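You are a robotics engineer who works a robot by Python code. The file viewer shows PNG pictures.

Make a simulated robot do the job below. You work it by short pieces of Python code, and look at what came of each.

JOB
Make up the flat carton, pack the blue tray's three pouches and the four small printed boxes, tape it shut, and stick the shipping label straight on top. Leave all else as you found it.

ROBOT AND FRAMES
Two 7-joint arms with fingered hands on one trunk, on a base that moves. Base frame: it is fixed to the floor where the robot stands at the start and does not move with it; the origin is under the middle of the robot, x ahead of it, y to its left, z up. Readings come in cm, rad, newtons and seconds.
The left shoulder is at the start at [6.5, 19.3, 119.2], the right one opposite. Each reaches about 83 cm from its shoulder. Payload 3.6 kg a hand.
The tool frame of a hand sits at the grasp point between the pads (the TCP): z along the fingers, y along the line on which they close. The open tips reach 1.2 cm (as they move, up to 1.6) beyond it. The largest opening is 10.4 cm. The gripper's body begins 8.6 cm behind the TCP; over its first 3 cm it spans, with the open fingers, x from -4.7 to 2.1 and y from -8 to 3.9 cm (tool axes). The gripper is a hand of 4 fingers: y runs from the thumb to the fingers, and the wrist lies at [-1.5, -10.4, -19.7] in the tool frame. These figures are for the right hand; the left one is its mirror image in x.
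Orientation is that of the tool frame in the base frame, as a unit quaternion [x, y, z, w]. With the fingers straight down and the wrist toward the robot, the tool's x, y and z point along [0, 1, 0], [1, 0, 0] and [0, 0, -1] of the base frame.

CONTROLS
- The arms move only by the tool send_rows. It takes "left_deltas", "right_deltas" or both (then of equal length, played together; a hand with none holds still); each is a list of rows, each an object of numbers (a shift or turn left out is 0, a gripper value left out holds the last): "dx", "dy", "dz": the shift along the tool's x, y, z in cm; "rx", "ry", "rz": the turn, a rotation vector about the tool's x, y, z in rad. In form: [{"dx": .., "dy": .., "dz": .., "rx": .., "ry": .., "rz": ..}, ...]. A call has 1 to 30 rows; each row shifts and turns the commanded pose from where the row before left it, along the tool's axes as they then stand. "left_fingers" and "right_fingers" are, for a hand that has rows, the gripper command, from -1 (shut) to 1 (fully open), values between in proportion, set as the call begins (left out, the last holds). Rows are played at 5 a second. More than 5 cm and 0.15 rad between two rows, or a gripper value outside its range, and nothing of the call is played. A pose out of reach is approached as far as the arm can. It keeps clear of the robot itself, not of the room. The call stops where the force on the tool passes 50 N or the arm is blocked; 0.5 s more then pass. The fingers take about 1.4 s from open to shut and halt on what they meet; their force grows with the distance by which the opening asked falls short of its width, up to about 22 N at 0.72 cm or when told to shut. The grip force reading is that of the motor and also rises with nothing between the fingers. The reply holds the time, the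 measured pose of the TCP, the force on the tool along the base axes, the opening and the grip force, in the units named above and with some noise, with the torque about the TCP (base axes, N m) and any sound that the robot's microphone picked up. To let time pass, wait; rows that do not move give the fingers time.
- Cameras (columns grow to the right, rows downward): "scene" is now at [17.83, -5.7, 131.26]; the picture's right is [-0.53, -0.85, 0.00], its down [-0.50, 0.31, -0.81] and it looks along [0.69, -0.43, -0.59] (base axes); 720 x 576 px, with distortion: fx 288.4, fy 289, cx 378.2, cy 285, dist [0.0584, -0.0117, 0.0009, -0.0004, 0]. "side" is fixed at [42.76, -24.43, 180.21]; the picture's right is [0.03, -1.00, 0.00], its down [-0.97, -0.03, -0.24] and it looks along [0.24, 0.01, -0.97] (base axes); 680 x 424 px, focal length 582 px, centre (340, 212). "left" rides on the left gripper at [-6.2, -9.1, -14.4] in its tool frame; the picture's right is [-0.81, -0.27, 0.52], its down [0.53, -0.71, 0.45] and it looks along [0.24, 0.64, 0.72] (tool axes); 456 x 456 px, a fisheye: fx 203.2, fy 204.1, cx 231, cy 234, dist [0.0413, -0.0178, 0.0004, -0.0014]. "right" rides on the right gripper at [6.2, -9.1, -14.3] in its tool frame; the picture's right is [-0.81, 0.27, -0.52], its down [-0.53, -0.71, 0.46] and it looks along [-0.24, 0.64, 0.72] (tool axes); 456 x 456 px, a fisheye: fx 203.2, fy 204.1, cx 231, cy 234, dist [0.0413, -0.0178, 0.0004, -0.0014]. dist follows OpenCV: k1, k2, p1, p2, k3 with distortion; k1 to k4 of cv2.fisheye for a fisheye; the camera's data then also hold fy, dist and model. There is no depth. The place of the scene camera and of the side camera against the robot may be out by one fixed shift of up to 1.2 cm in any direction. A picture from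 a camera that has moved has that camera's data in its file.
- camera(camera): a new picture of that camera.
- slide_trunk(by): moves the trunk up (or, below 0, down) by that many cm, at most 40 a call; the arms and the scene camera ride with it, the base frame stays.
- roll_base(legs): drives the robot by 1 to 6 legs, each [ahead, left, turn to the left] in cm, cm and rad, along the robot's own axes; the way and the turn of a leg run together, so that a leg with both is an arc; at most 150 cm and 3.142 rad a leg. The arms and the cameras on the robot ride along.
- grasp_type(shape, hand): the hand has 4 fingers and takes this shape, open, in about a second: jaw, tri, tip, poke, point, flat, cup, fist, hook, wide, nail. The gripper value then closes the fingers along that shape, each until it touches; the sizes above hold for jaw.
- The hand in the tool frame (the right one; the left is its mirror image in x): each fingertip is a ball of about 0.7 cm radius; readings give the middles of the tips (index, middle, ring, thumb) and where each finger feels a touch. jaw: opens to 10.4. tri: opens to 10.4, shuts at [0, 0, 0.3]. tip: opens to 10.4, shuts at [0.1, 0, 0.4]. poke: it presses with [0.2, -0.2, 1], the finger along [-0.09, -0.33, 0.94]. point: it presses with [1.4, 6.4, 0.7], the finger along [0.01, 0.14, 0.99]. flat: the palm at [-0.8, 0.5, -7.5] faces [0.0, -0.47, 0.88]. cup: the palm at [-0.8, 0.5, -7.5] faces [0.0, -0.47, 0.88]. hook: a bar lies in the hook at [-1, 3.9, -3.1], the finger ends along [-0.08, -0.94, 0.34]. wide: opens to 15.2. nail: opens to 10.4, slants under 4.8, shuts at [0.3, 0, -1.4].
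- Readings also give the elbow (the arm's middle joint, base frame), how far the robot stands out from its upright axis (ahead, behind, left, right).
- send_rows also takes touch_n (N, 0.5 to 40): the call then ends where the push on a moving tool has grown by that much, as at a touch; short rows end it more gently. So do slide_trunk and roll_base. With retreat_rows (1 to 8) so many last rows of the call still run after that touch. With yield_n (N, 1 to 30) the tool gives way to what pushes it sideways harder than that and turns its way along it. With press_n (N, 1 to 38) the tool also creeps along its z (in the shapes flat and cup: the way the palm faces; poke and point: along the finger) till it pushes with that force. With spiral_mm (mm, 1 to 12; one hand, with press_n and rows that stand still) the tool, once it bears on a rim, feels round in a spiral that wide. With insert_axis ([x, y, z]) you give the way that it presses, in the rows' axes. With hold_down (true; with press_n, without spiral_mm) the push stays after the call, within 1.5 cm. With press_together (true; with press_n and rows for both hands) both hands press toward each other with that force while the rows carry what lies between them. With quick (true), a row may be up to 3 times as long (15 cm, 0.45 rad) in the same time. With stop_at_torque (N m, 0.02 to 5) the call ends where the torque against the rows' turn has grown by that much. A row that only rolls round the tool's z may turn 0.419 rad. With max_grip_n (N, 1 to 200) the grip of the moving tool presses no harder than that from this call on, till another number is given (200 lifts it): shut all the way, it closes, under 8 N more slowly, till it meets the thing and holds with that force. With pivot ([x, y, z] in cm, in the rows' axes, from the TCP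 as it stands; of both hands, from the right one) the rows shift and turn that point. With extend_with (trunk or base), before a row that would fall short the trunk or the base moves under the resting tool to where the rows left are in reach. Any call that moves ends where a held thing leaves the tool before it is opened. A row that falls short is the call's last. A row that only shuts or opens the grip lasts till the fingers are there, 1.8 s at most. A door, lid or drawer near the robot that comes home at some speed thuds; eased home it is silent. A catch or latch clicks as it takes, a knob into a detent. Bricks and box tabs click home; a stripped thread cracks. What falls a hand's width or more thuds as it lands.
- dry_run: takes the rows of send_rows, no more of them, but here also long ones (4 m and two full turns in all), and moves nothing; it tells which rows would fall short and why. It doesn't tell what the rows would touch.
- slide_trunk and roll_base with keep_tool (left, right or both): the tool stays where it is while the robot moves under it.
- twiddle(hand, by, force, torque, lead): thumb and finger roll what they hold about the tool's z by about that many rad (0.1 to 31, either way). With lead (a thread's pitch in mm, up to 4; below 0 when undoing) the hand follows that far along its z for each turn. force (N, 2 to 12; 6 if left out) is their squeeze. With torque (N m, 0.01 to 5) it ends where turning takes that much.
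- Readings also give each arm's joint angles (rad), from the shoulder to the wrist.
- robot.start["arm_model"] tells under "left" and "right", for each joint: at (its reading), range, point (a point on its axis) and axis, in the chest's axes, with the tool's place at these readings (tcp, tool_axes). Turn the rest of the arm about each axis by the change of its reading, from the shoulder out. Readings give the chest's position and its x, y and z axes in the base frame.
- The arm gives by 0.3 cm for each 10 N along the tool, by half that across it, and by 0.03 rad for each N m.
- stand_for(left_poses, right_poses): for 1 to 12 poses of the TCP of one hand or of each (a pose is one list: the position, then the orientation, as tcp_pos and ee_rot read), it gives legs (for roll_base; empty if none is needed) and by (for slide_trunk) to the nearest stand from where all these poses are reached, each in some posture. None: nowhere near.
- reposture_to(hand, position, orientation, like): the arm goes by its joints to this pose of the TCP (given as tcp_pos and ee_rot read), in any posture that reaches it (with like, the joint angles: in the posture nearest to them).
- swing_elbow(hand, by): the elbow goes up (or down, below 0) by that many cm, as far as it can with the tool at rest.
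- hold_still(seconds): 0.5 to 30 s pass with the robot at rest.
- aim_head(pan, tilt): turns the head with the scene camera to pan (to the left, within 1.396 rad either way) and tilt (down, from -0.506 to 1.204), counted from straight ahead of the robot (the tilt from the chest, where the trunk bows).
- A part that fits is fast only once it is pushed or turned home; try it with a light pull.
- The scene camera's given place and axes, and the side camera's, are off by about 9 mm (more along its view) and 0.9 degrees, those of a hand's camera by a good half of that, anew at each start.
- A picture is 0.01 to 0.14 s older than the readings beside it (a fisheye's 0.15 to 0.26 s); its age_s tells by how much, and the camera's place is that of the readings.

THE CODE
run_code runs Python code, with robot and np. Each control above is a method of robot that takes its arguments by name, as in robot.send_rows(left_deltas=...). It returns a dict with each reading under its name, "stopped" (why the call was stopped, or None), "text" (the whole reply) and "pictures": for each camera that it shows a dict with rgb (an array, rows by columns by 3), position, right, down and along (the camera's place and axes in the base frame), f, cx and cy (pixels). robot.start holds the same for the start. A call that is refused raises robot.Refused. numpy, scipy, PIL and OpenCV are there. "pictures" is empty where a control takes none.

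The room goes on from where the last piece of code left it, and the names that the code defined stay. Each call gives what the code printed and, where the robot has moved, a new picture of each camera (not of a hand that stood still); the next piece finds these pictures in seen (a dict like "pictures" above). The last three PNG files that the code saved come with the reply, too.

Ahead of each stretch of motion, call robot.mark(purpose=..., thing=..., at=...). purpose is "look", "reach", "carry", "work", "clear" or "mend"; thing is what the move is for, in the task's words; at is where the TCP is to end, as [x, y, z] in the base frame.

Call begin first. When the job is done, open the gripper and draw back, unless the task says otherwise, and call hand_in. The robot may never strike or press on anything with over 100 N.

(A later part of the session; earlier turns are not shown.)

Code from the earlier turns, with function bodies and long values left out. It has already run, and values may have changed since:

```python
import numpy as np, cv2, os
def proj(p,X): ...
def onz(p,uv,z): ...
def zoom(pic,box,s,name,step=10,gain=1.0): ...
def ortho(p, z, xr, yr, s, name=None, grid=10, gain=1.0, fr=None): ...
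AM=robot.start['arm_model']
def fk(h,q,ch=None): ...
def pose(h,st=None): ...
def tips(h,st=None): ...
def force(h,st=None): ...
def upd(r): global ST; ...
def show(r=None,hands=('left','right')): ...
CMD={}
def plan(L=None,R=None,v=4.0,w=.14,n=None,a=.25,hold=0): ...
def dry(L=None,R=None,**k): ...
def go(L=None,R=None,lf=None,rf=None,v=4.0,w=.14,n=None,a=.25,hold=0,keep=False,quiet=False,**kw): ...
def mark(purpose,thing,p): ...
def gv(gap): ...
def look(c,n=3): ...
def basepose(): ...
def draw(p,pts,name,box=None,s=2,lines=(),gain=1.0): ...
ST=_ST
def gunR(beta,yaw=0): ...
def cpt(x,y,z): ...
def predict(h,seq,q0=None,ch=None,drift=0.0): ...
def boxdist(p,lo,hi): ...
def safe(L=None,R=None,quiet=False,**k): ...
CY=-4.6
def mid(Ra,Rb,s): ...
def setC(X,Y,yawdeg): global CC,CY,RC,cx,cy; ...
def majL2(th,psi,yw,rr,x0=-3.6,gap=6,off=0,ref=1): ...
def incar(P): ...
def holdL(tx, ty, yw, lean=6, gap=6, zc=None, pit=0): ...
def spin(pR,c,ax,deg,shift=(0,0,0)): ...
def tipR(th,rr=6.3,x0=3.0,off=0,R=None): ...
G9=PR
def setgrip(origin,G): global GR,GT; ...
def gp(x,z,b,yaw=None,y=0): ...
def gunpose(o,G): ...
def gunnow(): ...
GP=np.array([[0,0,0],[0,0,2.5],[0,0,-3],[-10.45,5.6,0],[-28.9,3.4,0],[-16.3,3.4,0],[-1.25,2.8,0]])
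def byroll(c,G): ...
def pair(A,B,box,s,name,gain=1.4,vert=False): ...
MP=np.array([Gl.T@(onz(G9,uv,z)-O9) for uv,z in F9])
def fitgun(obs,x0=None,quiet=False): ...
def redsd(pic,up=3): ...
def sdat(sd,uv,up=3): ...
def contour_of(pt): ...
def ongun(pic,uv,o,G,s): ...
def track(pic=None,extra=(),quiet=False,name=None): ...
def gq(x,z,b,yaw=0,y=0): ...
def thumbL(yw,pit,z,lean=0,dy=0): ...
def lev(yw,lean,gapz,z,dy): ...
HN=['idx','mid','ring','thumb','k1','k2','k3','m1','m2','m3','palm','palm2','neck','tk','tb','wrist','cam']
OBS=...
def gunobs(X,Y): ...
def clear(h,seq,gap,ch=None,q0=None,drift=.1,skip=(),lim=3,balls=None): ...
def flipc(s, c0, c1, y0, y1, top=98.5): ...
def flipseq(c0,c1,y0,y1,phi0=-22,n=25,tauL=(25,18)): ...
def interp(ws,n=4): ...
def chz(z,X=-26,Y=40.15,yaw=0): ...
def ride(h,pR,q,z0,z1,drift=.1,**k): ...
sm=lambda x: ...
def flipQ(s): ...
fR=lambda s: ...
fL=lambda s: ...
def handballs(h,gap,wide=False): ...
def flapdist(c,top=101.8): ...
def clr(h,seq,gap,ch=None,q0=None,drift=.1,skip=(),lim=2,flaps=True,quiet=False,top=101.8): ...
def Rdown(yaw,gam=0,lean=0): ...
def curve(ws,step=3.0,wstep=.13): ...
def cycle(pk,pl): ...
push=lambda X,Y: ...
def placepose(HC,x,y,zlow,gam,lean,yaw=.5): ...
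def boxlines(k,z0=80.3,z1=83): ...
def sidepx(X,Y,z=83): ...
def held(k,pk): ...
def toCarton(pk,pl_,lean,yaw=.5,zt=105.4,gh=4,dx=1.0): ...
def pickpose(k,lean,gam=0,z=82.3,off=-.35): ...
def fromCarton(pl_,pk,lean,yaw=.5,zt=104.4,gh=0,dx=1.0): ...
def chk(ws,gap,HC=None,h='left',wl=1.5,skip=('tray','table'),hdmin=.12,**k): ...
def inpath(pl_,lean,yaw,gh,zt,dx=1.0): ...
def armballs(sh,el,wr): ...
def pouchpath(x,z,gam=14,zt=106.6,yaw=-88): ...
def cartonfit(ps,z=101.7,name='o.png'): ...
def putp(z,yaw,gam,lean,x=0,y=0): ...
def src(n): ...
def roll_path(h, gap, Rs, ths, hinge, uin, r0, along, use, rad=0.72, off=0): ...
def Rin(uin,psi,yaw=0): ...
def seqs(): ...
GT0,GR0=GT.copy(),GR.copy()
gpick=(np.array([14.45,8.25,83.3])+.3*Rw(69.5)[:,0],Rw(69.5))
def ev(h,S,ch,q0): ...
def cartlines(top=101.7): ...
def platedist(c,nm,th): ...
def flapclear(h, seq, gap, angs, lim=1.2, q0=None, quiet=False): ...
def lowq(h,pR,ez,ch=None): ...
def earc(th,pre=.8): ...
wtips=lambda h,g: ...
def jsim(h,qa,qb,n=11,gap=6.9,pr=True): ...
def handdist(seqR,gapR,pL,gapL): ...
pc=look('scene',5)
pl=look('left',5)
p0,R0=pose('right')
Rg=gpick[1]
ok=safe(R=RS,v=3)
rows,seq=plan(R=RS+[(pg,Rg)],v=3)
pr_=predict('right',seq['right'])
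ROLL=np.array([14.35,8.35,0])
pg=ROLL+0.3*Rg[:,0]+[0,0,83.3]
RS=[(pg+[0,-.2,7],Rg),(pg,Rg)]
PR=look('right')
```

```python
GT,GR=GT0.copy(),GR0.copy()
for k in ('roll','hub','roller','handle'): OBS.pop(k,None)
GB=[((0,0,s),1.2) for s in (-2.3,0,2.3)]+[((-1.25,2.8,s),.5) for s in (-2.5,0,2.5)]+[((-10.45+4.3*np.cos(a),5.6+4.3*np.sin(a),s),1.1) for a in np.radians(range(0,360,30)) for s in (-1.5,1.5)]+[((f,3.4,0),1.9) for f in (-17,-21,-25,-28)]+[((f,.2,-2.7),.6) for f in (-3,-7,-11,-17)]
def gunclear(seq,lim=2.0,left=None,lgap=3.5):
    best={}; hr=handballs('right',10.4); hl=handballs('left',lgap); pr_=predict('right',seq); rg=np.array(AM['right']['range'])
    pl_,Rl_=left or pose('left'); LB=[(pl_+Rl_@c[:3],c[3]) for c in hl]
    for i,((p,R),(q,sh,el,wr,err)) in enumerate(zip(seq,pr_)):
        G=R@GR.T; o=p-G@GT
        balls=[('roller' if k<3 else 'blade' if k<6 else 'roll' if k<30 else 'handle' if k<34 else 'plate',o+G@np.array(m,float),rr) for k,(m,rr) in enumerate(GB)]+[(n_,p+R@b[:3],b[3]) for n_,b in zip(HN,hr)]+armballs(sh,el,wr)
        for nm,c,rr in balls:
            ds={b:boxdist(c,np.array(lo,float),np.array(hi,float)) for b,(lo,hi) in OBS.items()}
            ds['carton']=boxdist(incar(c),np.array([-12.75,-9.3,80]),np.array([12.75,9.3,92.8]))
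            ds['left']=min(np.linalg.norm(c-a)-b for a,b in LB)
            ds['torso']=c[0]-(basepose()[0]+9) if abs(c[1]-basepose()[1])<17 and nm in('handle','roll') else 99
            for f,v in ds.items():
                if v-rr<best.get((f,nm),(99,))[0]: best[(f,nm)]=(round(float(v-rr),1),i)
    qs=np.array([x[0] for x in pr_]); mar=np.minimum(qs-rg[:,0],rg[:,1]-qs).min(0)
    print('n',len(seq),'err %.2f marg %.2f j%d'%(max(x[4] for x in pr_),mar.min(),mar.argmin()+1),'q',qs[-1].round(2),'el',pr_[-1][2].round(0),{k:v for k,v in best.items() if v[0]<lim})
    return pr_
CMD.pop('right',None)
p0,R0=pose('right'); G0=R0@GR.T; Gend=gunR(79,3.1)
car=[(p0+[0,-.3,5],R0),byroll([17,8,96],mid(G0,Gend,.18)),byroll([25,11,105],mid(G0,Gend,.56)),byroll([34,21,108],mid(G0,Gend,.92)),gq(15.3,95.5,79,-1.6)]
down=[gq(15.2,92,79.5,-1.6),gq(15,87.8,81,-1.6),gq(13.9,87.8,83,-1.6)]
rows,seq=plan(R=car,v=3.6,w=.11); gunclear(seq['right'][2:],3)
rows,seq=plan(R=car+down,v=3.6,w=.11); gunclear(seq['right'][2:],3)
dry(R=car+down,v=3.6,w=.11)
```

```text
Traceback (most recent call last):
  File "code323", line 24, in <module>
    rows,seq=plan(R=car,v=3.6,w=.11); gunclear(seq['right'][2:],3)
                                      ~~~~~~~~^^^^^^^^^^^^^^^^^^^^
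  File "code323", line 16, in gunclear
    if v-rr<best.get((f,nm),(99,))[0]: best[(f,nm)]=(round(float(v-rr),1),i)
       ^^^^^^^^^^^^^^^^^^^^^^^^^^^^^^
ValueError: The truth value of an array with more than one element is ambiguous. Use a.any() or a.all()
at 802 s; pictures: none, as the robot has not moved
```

```python
print(basepose())
def gunclear(seq,lim=2.0,left=None,lgap=3.5,base=(-31.25,29.6)):
    best={}; hr=handballs('right',10.4); hl=handballs('left',lgap); pr_=predict('right',seq); rg=np.array(AM['right']['range'])
    pl_,Rl_=left or pose('left'); LB=[(pl_+Rl_@c[:3],c[3]) for c in hl]
    for i,((p,R),(q,sh,el,wr,err)) in enumerate(zip(seq,pr_)):
        G=R@GR.T; o=p-G@GT
        balls=[('roller' if k<3 else 'blade' if k<6 else 'roll' if k<30 else 'handle' if k<34 else 'plate',o+G@np.array(m,float),rr) for k,(m,rr) in enumerate(GB)]+[(n_,p+R@b[:3],b[3]) for n_,b in zip(HN,hr)]+armballs(sh,el,wr)
        for nm,c,rr in balls:
            ds={b:boxdist(c,np.array(lo,float),np.array(hi,float)) for b,(lo,hi) in OBS.items()}
            ds['carton']=boxdist(incar(c),np.array([-12.75,-9.3,80]),np.array([12.75,9.3,92.8]))
            ds['left']=min(np.linalg.norm(c-a)-b for a,b in LB)
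            ds['torso']=c[0]-(base[0]+9) if abs(c[1]-base[1])<17 and nm in('handle','roll') else 99
            for f,v in ds.items():
                if v-rr<best.get((f,nm),(99,))[0]: best[(f,nm)]=(round(float(v-rr),1),i)
    qs=np.array([x[0] for x in pr_]); mar=np.minimum(qs-rg[:,0],rg[:,1]-qs).min(0)
    print('n',len(seq),'err %.2f marg %.2f j%d'%(max(x[4] for x in pr_),mar.min(),mar.argmin()+1),'q',qs[-1].round(2),'el',pr_[-1][2].round(0),{k:v for k,v in best.items() if v[0]<lim})
    return pr_
rows,seq=plan(R=car,v=3.6,w=.11); gunclear(seq['right'][3:],3)
rows,seq=plan(R=car+down,v=3.6,w=.11); gunclear(seq['right'][3:],3)
dry(R=car+down,v=3.6,w=.11)
```

```text
(array([-31.26,  29.6 ]), np.float64(0.005841654494593729))
n 25 err 0.01 marg 0.52 j6 q [ 1.22  0.26 -0.47  1.01  1.63 -0.77  0.75] el [ -1.   4. 106.] {('carton', 'roller'): (2.1, 21)}
n 34 err 0.01 marg 0.52 j6 q [ 1.17  0.2  -0.43  0.83  1.71 -0.79  0.55] el [ -2.   6. 104.] {('carton', 'roller'): (-0.1, 33), ('carton', 'roll'): (2.9, 33), ('carton', 'plate'): (0.5, 33), ('carton', 'palm'): (2.7, 33)}
37 rows: every row is in reach
at 802 s; pictures: scene, side
```

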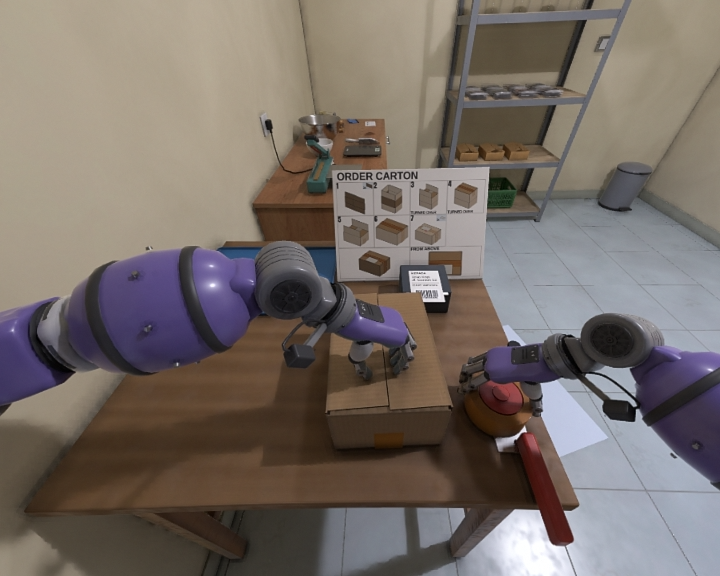

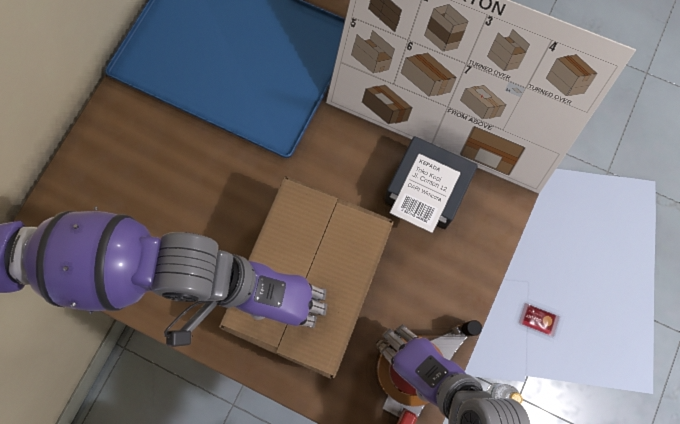

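```python
car=[(p0+[0,-.3,5],R0),byroll([17,8,96],mid(G0,Gend,.18)),byroll([25,11,105.5],mid(G0,Gend,.56)),byroll([35,21,109],mid(G0,Gend,.92)),gq(15.7,95.5,79,-1.6)]
rows,seq=plan(R=car,v=3.6,w=.11); gunclear(seq['right'][3:],3)
mark('carry','tape gun',car[-1][0])
r=go(R=car,v=3.6,w=.11)
PR=look('right'); PS=look('side'); PC=look('scene')
o,G=track(PR,name='a.png'); P=o+GP@G.T
uv=proj(PS,P[0]); draw(PS,P,'b.png',(int(uv[0])-90,int(uv[1])-100,int(uv[0])+110,int(uv[1])+80),5,gain=1.2)
uv=proj(PC,P[0]); draw(PC,P,'c.png',(int(uv[0])-70,int(uv[1])-150,int(uv[0])+130,int(uv[1])+60),4.5,gain=1.2)
```

```text
n 25 err 0.01 marg 0.52 j6 q [ 1.23  0.25 -0.46  0.98  1.64 -0.77  0.73] el [ -1.   5. 106.] {('carton', 'roller'): (2.7, 22)}
t 807.8 stopped: None
  > left_still pressing with: 17
  > left_touch: [[-0.94, 2.42, 1.24], -, -, [-0.54, -2.68, 1.19]]
  > right_touch: [[0.52, 5.22, -1.73], [-1.05, 5.13, 0.37], [-2.49, 4.6, 0.01], [0.0, -5.37, -1.38]]
  > right joints allow a turn about the tool's z of: [0.873, -0.698]
  > stops so far: 2
right p [ 38.38  29.46 106.73] z [0.03 1.   0.05] y [ 0.94 -0.01 -0.34] F [-0.5  -0.12 -4.3 ] M [-0.02 -0.02  0.  ] gap 9.71 grip 22.0
    q [ 1.22  0.25 -0.46  0.99  1.66 -0.76  0.73] elbow [ -0.69   4.54 105.92]
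    err right [ 0.   -0.02  0.06] 0.9 rows 28
shift [ 0.46 -0.83  0.26] turn [  5.78   0.75 -12.  ] rms 0.48 roller [12.8   0.79 95.94] beta 90.7 axis [-0.13 -0.99 -0.04]
at 809 s; pictures: scene, right, side, a.png, b.png, c.png
```

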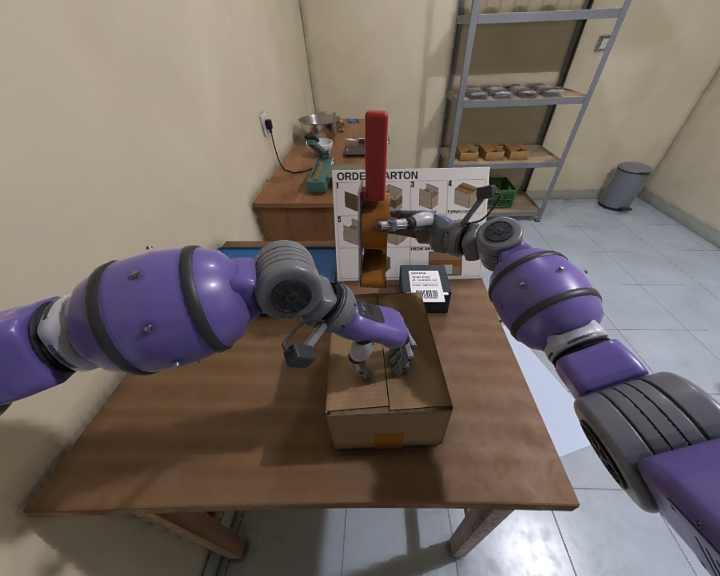

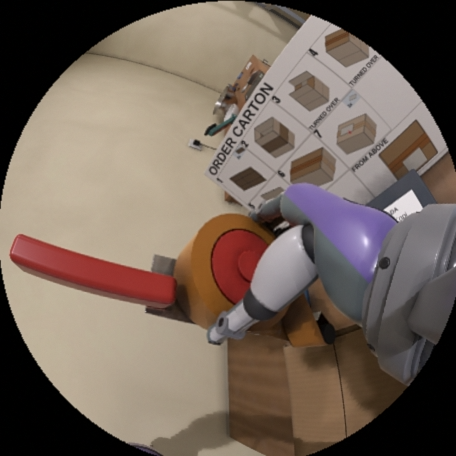

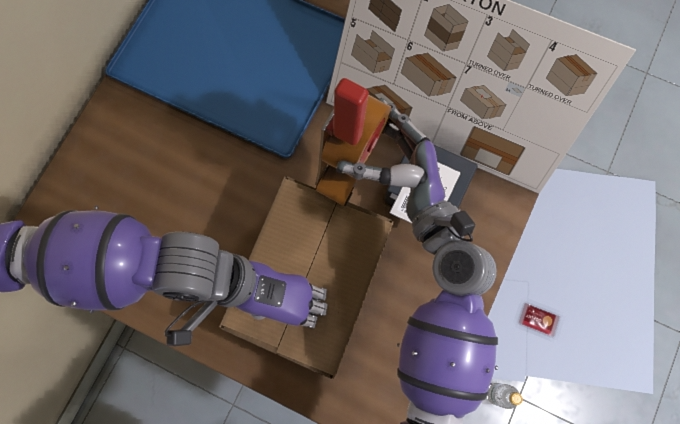

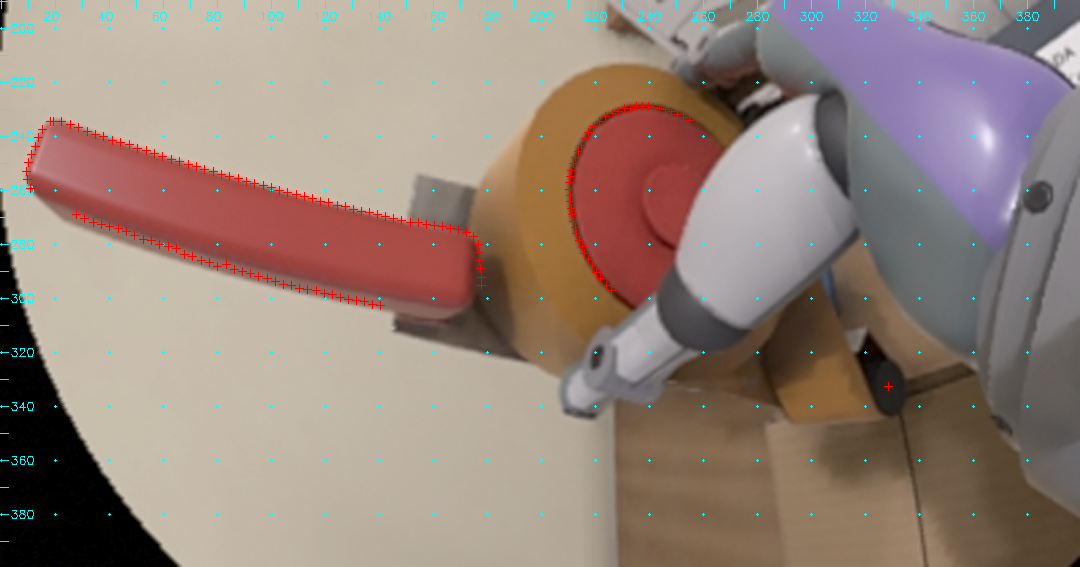

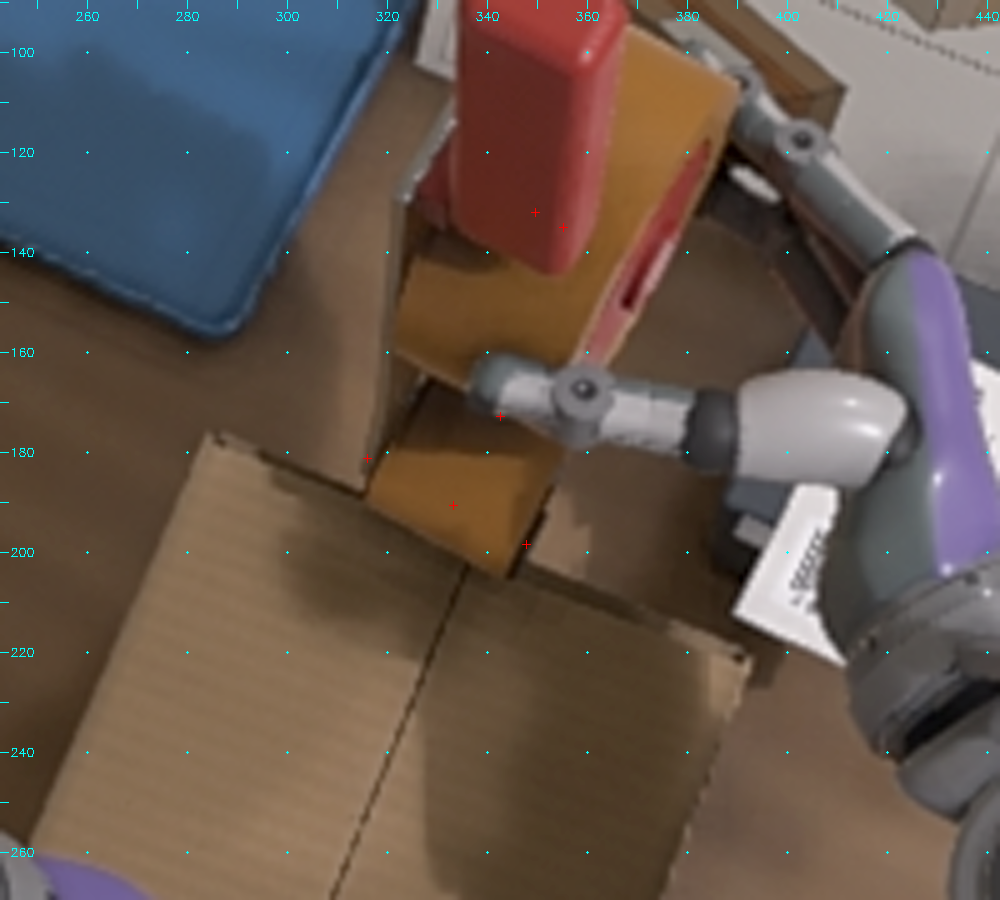

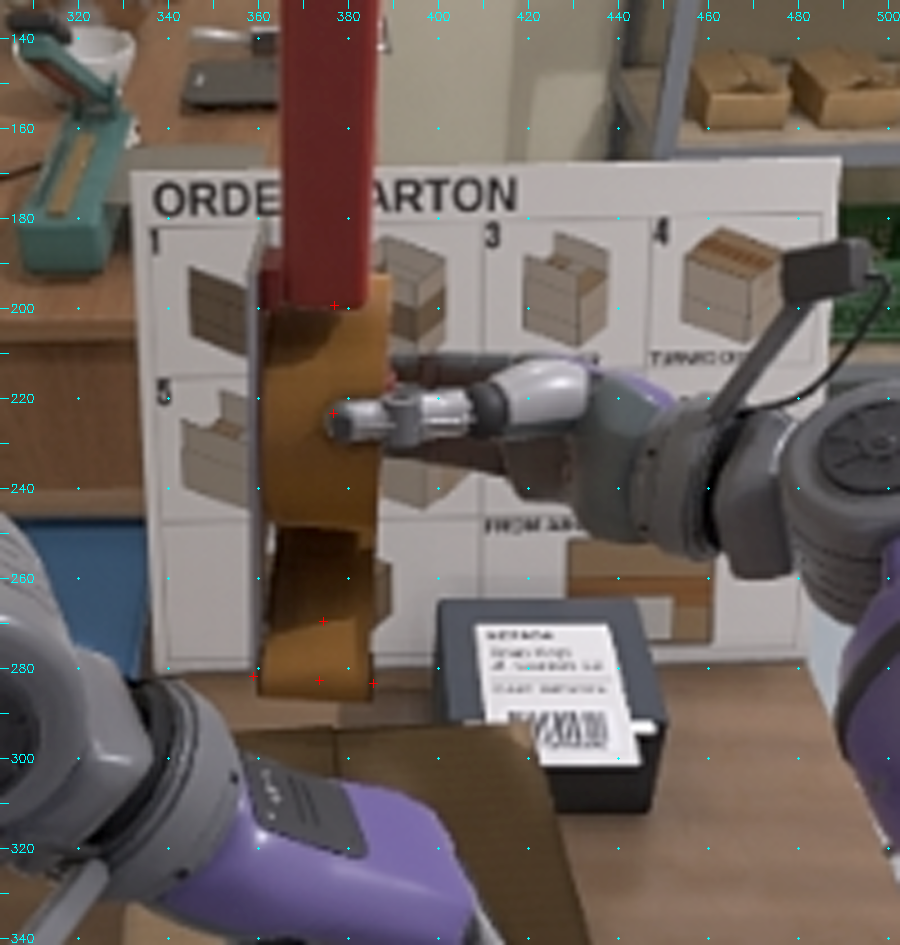

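```python
setgrip(o,G)
o,G=track(PR,extra=[(PR,MP[6],(328.5,333),2),(PS,[0.1,-1.15,2.4],(344,205),1.5),(PS,[0.1,-1.15,-2.4],(316.5,188.3),1.5),(PC,[1.0,-.55,2.4],(385,287.3),1.5),(PC,[1.0,-.55,-2.4],(360,286),1.5)],name='a.png'); setgrip(o,G)
print(GT,GR)
ortho(PS,92.8,(2,42),(14,44),22,'b.png',grid=2,gain=1.4)
CMD.pop('right',None)
A1=[gq(15.3,95.3,81,-1.6),gq(15.3,92,80,-1.6),gq(14.9,87.9,81,-1.6)]; A2=[gq(13.3,87.9,84,-1.6)]
rows,seq=plan(R=A1+A2,v=2,w=.08); gunclear(seq['right'],3); dry(R=A1+A2,v=2,w=.08)
```

```text
shift [-0.01  0.01 -0.  ] turn [0.3  0.07 0.02] rms 0.48 roller [12.81  0.83 95.95] beta 90.6 axis [-0.14 -0.99 -0.04]
[-10.92   5.83   0.93] [[-0.95  0.32 -0.01]
 [ 0.32  0.95 -0.03]
 [-0.   -0.03 -1.  ]]
n 12 err 130.10 marg 0.03 j1 q [ 2.94 -0.31 -0.4   0.06  1.75 -1.98 -2.97] el [-12.  22. 150.] {('carton', 'roller'): (-0.7, 11), ('carton', 'blade'): (2.6, 11), ('carton', 'roll'): (2.8, 11), ('carton', 'plate'): (-0.1, 11)}
12 rows: every row is in reach
at 809 s; pictures: scene, side, a.png, b.png
```

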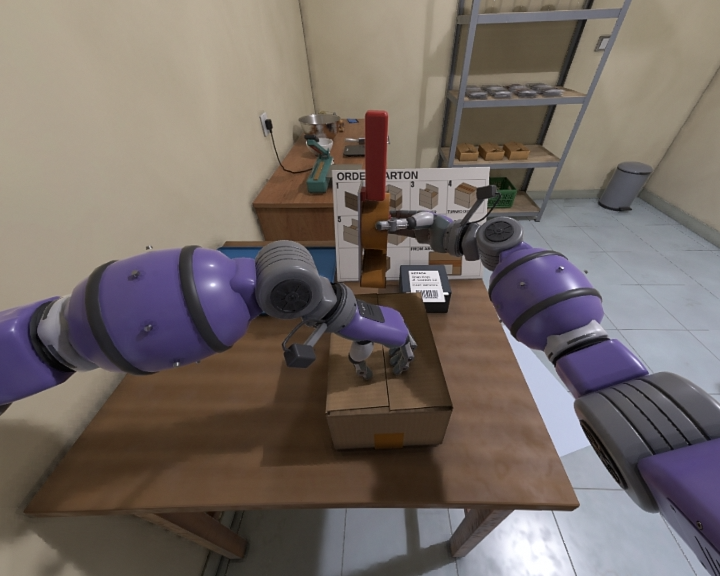

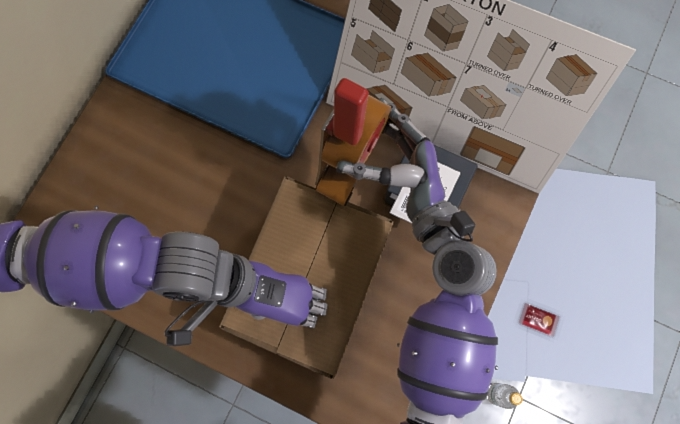

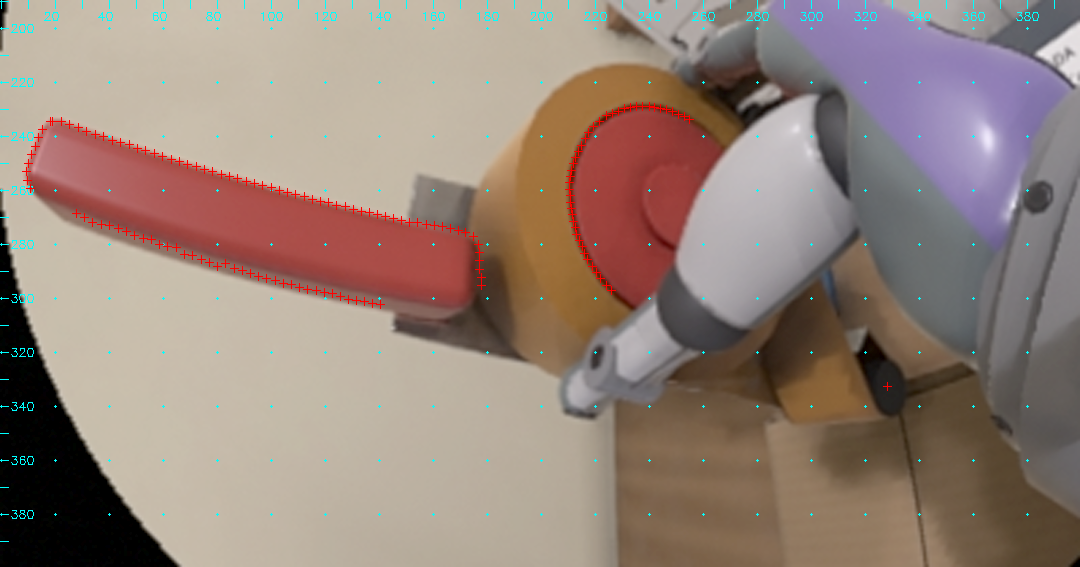

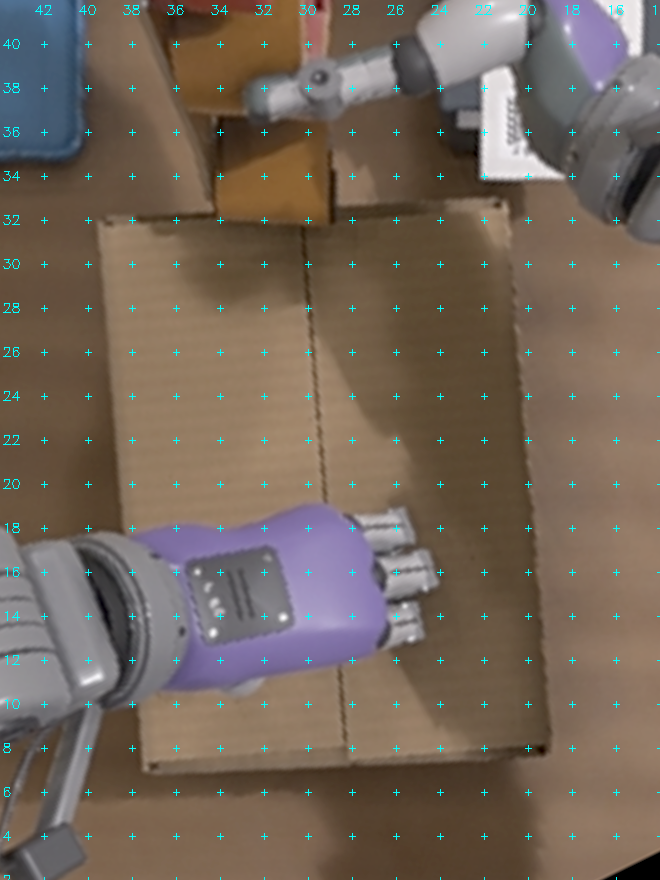

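```python
sh=fk('right',ST['right_joint angles'])[2][1]; print(sh,ST['chest position'],ST['stands out'])
tape=[gq(13.9,88,83,-1.6),gq(14.2,92.3,83,-1.6),gq(12.6,94,82),gq(9,94,79),gq(3,94,75),gq(0,94,70),gq(-5,94,52),gq(-10,94,36),gq(-13.4,94,30),gq(-13.4,87,30),gq(-13.6,87,54)]
for p,R in A1+A2+tape:
    w=p+R@[-1.5,-10.4,-19.7]; G_=R@GR.T; P=p-G_@GT+GP@G_.T; print(w.round(1),round(np.linalg.norm(w-sh),1),'hend',P[4].round(1),'cam',(p+R@[6.2,-9.1,-14.3]).round(1))
for z in (124,121,118):
    ch=chz(z,-31.25,29.6,.3); s_=fk('right',ST['right_joint angles'],ch)[2][1]; print(z,s_.round(1),[round(np.linalg.norm(p+R@[-1.5,-10.4,-19.7]-s_),1) for p,R in A1+A2+tape])
```

```text
[-25.73  10.69 123.94] [12.96, 1.97, 124.65] [76.3, 26.0, 41.8, 32.7]
[ 30.3   9.3 107.2] 58.4 hend [ 33.8  30.4 124.4] cam [ 32.4  14.9 114.6]
[ 30.    9.3 103.8] 59.3 hend [ 33.3  30.4 121.1] cam [ 32.1  14.8 111.3]
[29.9  9.3 99.8] 60.6 hend [ 33.4  30.4 117. ] cam [ 32.   14.8 107.2]
[ 28.9   9.2 100.1] 59.6 hend [ 33.4  30.4 117. ] cam [ 31.4  14.8 107.4]
[ 29.3   9.2 100.1] 60.0 hend [ 33.5  30.4 117.1] cam [ 31.7  14.8 107.4]
[ 29.6   9.2 104.4] 58.7 hend [ 33.8  30.4 121.4] cam [ 32.   14.8 111.7]
[ 28.4   9.  106. ] 57.0 hend [ 31.7  30.2 123.1] cam [ 30.5  14.6 113.4]
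[ 24.2   8.6 105.7] 53.1 hend [ 26.6  29.8 123. ] cam [ 25.9  14.2 113.2]
[ 17.4   8.1 105.3] 47.1 hend [ 18.6  29.2 122.8] cam [ 18.6  13.6 112.9]
[ 13.4   7.7 104.6] 43.8 hend [ 13.1  28.7 122.3] cam [ 14.   13.2 112.3]
[  5.6   7.1 101.6] 38.6 hend [ -0.3  27.6 118.9] cam [  3.7  12.4 109.2]
[-1.1  6.5 98.3] 35.8 hend [-11.5  26.7 113.7] cam [ -5.   11.7 105.2]
[-4.8  6.2 96.9] 34.4 hend [-16.9  26.2 111.4] cam [ -9.5  11.3 103.5]
[-4.8  6.2 89.9] 40.2 hend [-16.9  26.2 104.4] cam [-9.5 11.3 96.5]
[-2.7  6.4 95. ] 37.2 hend [ -8.   27.  112.4] cam [ -4.3  11.7 102.6]
124 [-26.5  10.4 123.3] [np.float64(59.0), np.float64(59.8), np.float64(61.1), np.float64(60.1), np.float64(60.4), np.float64(59.2), np.float64(57.6), np.float64(53.7), np.float64(47.5), np.float64(44.2), np.float64(38.9), np.float64(35.9), np.float64(34.4), np.float64(40.0), np.float64(37.2)]
121 [-25.3  10.4 120.2] [np.float64(57.0), np.float64(57.7), np.float64(58.8), np.float64(57.8), np.float64(58.1), np.float64(57.1), np.float64(55.5), np.float64(51.6), np.float64(45.3), np.float64(41.8), np.float64(36.2), np.float64(32.9), np.float64(31.2), np.float64(36.7), np.float64(34.1)]
118 [-24.1  10.4 117. ] [np.float64(55.3), np.float64(55.8), np.float64(56.7), np.float64(55.7), np.float64(56.0), np.float64(55.2), np.float64(53.6), np.float64(49.6), np.float64(43.2), np.float64(39.7), np.float64(33.6), np.float64(30.0), np.float64(28.2), np.float64(33.5), np.float64(31.0)]
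at 809 s; pictures: none, as the robot has not moved
```

```python
ch=chz(119.3,-31.25,29.6,.3); steady=(cpt(-6,6,93.5),Rdown(CY+4,0,29))
x=predict('left',[pose('left')]*4+interp([pose('left'),(cpt(-6.5,3.5,97),Rdown(CY-40,0,12)),steady],6),ch=ch); print([y[2].round(0).tolist() for y in x[3::3]],x[-1][0].round(2),max(y[4] for y in x))
rows,seq=plan(R=A1+A2,v=2,w=.08); x2=predict('right',[pose('right')]*3+seq['right'],ch=ch); print(min(y[0][3] for y in x2),max(y[4] for y in x2),x2[-1][2].round(0))
if x[3][2][1]<70 and max(y[4] for y in x2)<.2:
    mark('carry','tape gun',A2[-1][0])
    r=robot.slide_trunk(by=-5,keep_tool='both'); upd(r); show(r); CMD.clear()
    print(incar(tips('left')),ST['chest position'])
    if not r['stopped'] and force('left')[2]>10:
        rows,seq=plan(R=A1,v=2,w=.08); gunclear(seq['right'],2)
        r=go(R=A1,v=1.8,w=.06,keep=True)
        PR=look('right'); o,G=track(PR); PS=look('side'); ortho(PS,92.8,(14,44),(14,44),28,'b.png',grid=2,gain=1.4)
```

```text
[[0.0, 66.0, 110.0], [-1.0, 68.0, 111.0], [-2.0, 69.0, 111.0], [-5.0, 71.0, 108.0], [-7.0, 71.0, 106.0]] [ 1.37  0.88 -1.17  2.38  0.53 -1.29  1.72] 0.0016959776374646652
0.8053642947604583 0.0041743326242413385 [  0.   5. 100.]
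t 810.2 stopped: None
  > left_still pressing with: 17
  > left_touch: [[-1.02, 2.32, 1.19], -, -, [-0.48, -2.68, 1.09]]
  > right_touch: [[0.59, 5.2, -1.63], [-1.01, 5.19, 0.36], [-2.55, 4.74, 0.17], [-0.08, -5.38, -1.33]]
  > stops so far: 2
left p [13.32 29.19 94.11] z [-0.01 -0.   -1.  ] y [ 0.26 -0.97 -0.  ] F [-0.77  1.19 14.3 ] M [0.25 0.18 0.01] gap 3.54 grip 1.9
    q [ 1.7   0.65 -1.32  1.97  1.37 -1.07 -0.05] elbow [  0.87  66.04 110.42]
right p [ 38.38  29.47 106.76] z [0.03 1.   0.05] y [ 0.94 -0.01 -0.34] F [ 0.49 -0.1  -4.3 ] M [-0.09 -0.03  0.  ] gap 9.74 grip 22.1
    q [ 1.34  0.35 -0.53  1.22  1.56 -0.74  1.  ] elbow [  0.73   1.77 101.29]
[[-6.63 -1.89 93.87]
 [-4.93 -1.72 93.81]
 [-3.23 -1.5  94.16]
 [-6.91  2.81 93.85]] [14.49, 1.34, 119.28]
n 10 err 0.00 marg 0.60 j2 q [ 1.33  0.2  -0.39  0.85  1.8  -0.87  0.32] el [  1.   6. 100.] {('carton', 'roller'): (0.9, 9), ('carton', 'plate'): (1.4, 9)}
t 813.0 stopped: None
  > left_still pressing with: 17
  > left_touch: [[-0.93, 2.41, 1.2], -, -, [-0.48, -2.67, 1.16]]
  > right_touch: [[0.62, 5.19, -1.68], [-0.9, 5.16, 0.48], [-2.58, 4.63, 0.09], [0.0, -5.36, -1.33]]
  > right joints allow a turn about the tool's z of: [1.047, -0.524]
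  > stops so far: 2
right p [38.55 29.79 99.49] z [-0.08  1.    0.  ] y [ 0.98  0.08 -0.17] F [-0.23 -0.22 -4.7 ] M [-0.03 -0.03 -0.04] gap 9.74 grip 22.0
    q [ 1.32  0.2  -0.37  0.85  1.78 -0.88  0.32] elbow [  1.26   6.   100.62]
    err right [-0.15  0.03 -0.11] 0.1 rows 12
shift [-0.01  0.07  0.15] turn [-0.76 -0.65  0.33] rms 0.53 roller [14.89 -0.32 87.78] beta 80.6 axis [-0.02 -1.    0.01]
at 813 s; pictures: scene, right, side, b.png
```

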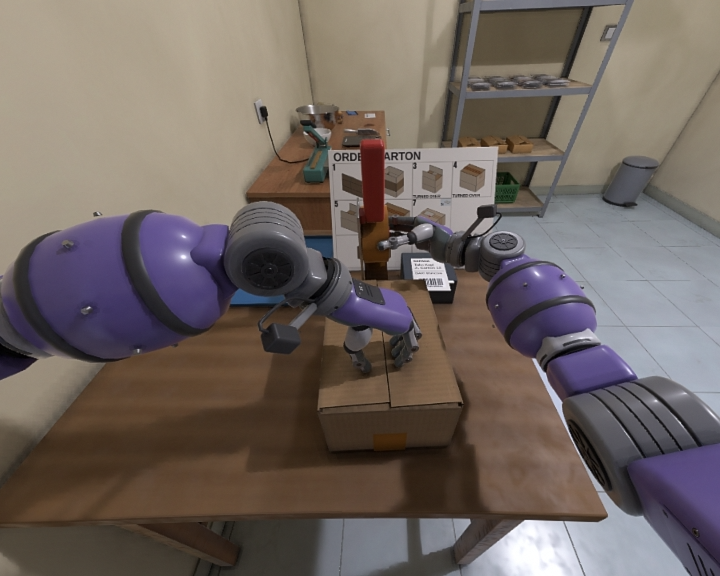

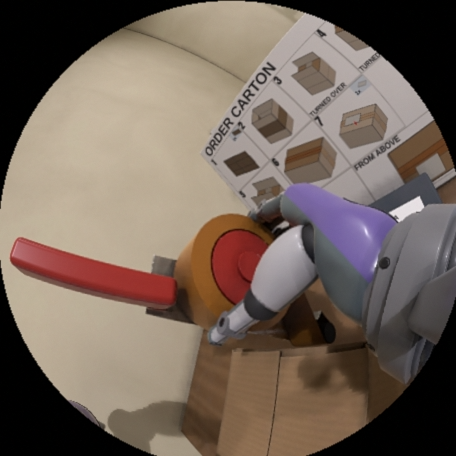

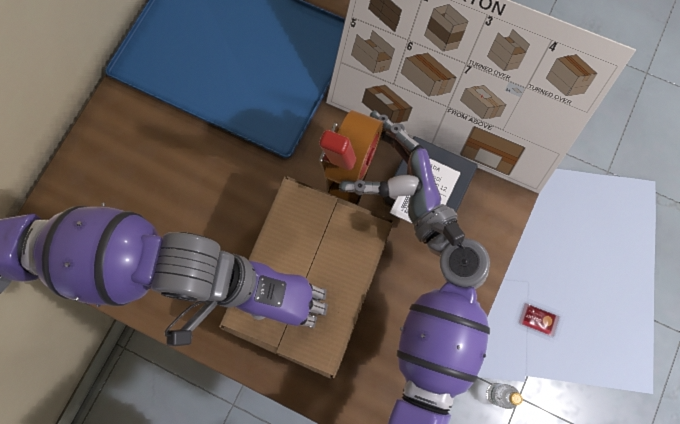

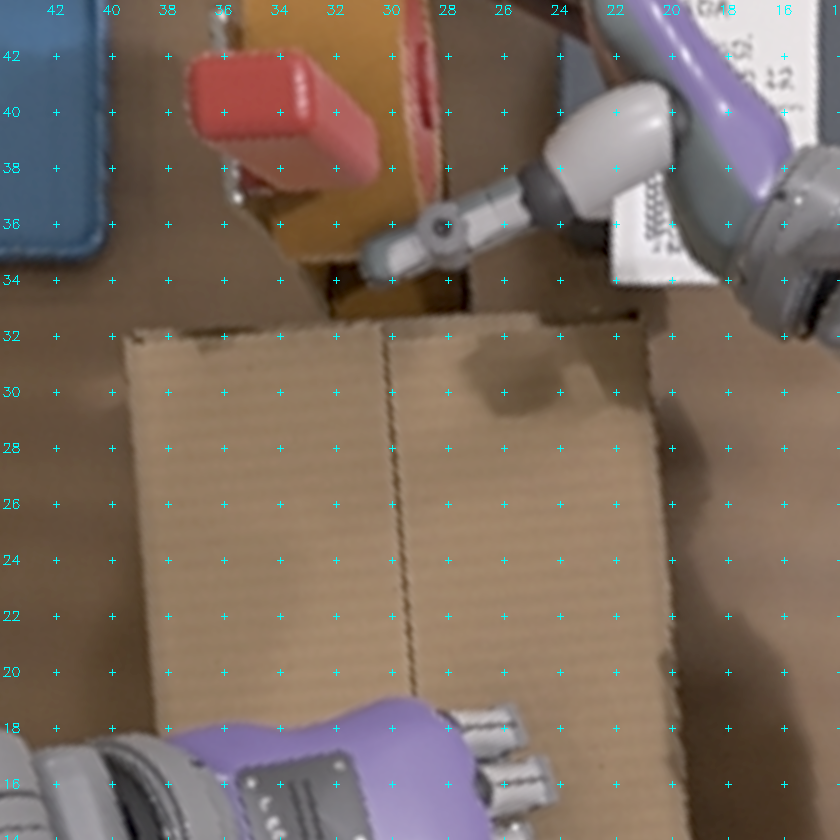

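```python
A2=[gq(13.5,87.9,84,-1.6,y=.2)]
mark('work','tape on the top seam',A2[-1][0])
r=go(R=A2,v=.4,w=.025,hold=2,keep=True)
PR=look('right'); o,G=track(PR,name='a.png'); print(r.get('right_mean force'),force('left'))
```

```text
t 814.5 stopped: None
  > left_mean force: [-0.82, 1.89, 17.55]
  > left_still pressing with: 17
  > left_touch: [[-0.99, 2.45, 1.13], -, -, [-0.46, -2.71, 1.13]]
  > right_mean force: [3.8, -1.19, -4.06]
  > right_touch: [[0.61, 5.33, -1.61], [-1.11, 5.26, 0.4], [-2.53, 4.94, 0.05], [-0.2, -5.27, -1.37]]
  > right joints allow a turn about the tool's z of: [1.047, -0.524]
  > heard: rip
  > stops so far: 2
right p [38.11 29.78 99.26] z [-0.08  1.    0.  ] y [ 0.97  0.08 -0.21] F [ 3.45  0.16 -3.7 ] M [-0.05 -0.54 -0.11] gap 9.62 grip 21.6
    q [ 1.29  0.22 -0.4   0.94  1.75 -0.86  0.42] elbow [ 0.37  5.14 99.69]
    err right [ 0.22 -0.09 -0.11] 0.8 rows 5
shift [ 0.1  -0.08 -0.06] turn [-1.15 -1.03  2.23] rms 0.51 roller [14.22 -0.15 87.47] beta 81.1 axis [-0.02 -1.    0.02]
[3.8, -1.19, -4.06] [-1.63  0.9  18.  ]
at 815 s; pictures: scene, right, side, a.png
```

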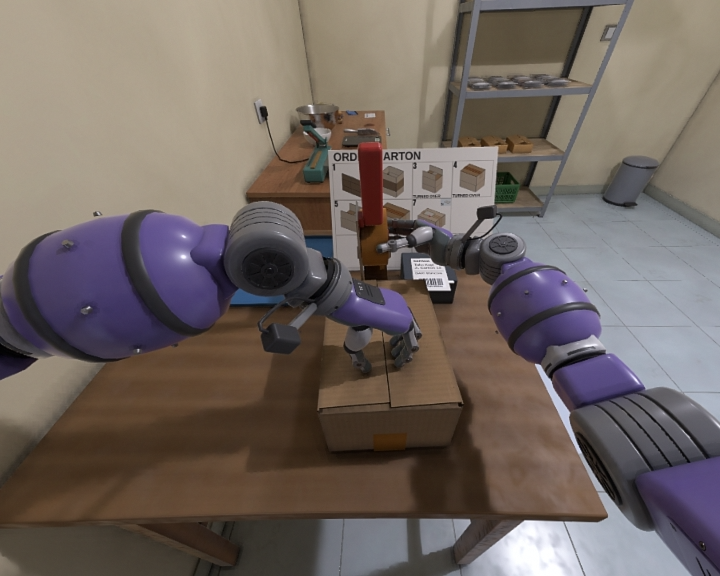

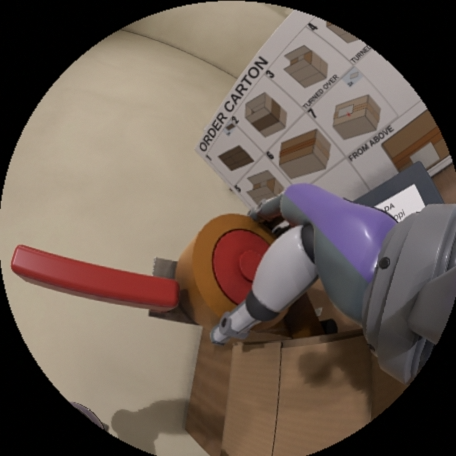

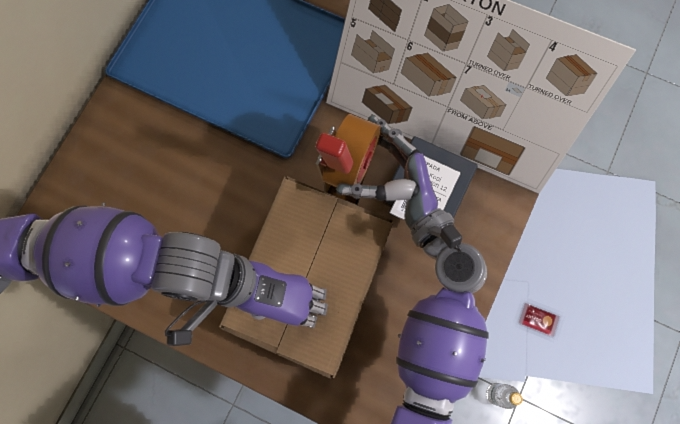

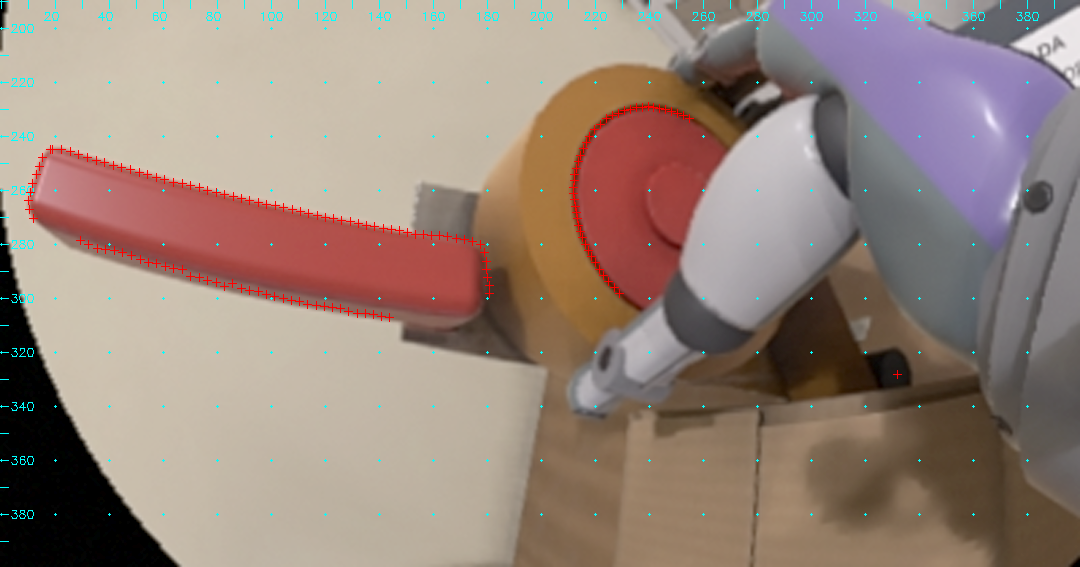

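```python
S1=[gq(13.4,90,84,-1.6,y=.2),gq(13.4,92.3,84,-1.4,y=.2),gq(13.3,93.15,83.5,-1,y=.2),gq(12.85,93.75,83,-.6,y=.2),gq(12.1,94.0,82.5,0,y=.2),gq(10.6,93.92,81,.5,y=.2),gq(9.2,93.85,80,.5,y=.15)]
rows,seq=plan(R=S1,v=.6,w=.04); gunclear(seq['right'],2)
mark('work','tape on the top seam',S1[-1][0])
r=go(R=S1,v=.6,w=.04,hold=2,keep=True)
PR=look('right'); o,G=track(PR,name='a.png'); PS=look('side'); ortho(PS,92.8,(6,42),(14,44),24,'b.png',grid=2,gain=1.4)
```

```text
n 22 err 0.01 marg 0.63 j2 q [ 1.2   0.36 -0.43  1.35  1.68 -0.82  0.7 ] el [-2.  1. 98.] {('carton', 'roller'): (-0.6, 10), ('carton', 'plate'): (0.0, 3)}
t 820.0 stopped: None
  > left_mean force: [0.34, 0.98, 16.85]
  > left_still pressing with: 17
  > left_touch: [[-0.98, 2.4, 1.21], -, -, [-0.52, -2.71, 1.17]]
  > right_mean force: [0.73, -0.2, 2.19]
  > right_touch: [[0.57, 5.18, -1.56], [-0.91, 5.13, 0.49], [-2.38, 4.74, 0.05], [0.31, -5.4, -1.29]]
  > right joints allow a turn about the tool's z of: [1.571, -1.222]
  > heard: rip, rip, rip
  > stops so far: 2
right p [ 32.78  29.59 105.67] z [-0.12  0.99  0.  ] y [ 0.98  0.12 -0.16] F [-0.17  0.14  1.9 ] M [-0.08  0.18  0.  ] gap 9.73 grip 22.0
    q [ 1.21  0.37 -0.44  1.36  1.67 -0.82  0.72] elbow [-2.18  0.67 98.19]
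    err right [-0.04  0.01  0.05] 0.5 rows 24
shift [-0.11 -0.03 -0.13] turn [-0.24 -0.25 -1.37] rms 0.48 roller [ 8.74  0.2  94.13] beta 81.9 axis [ 0.01 -1.    0.01]
at 820 s; pictures: scene, right, side, a.png, b.png
```

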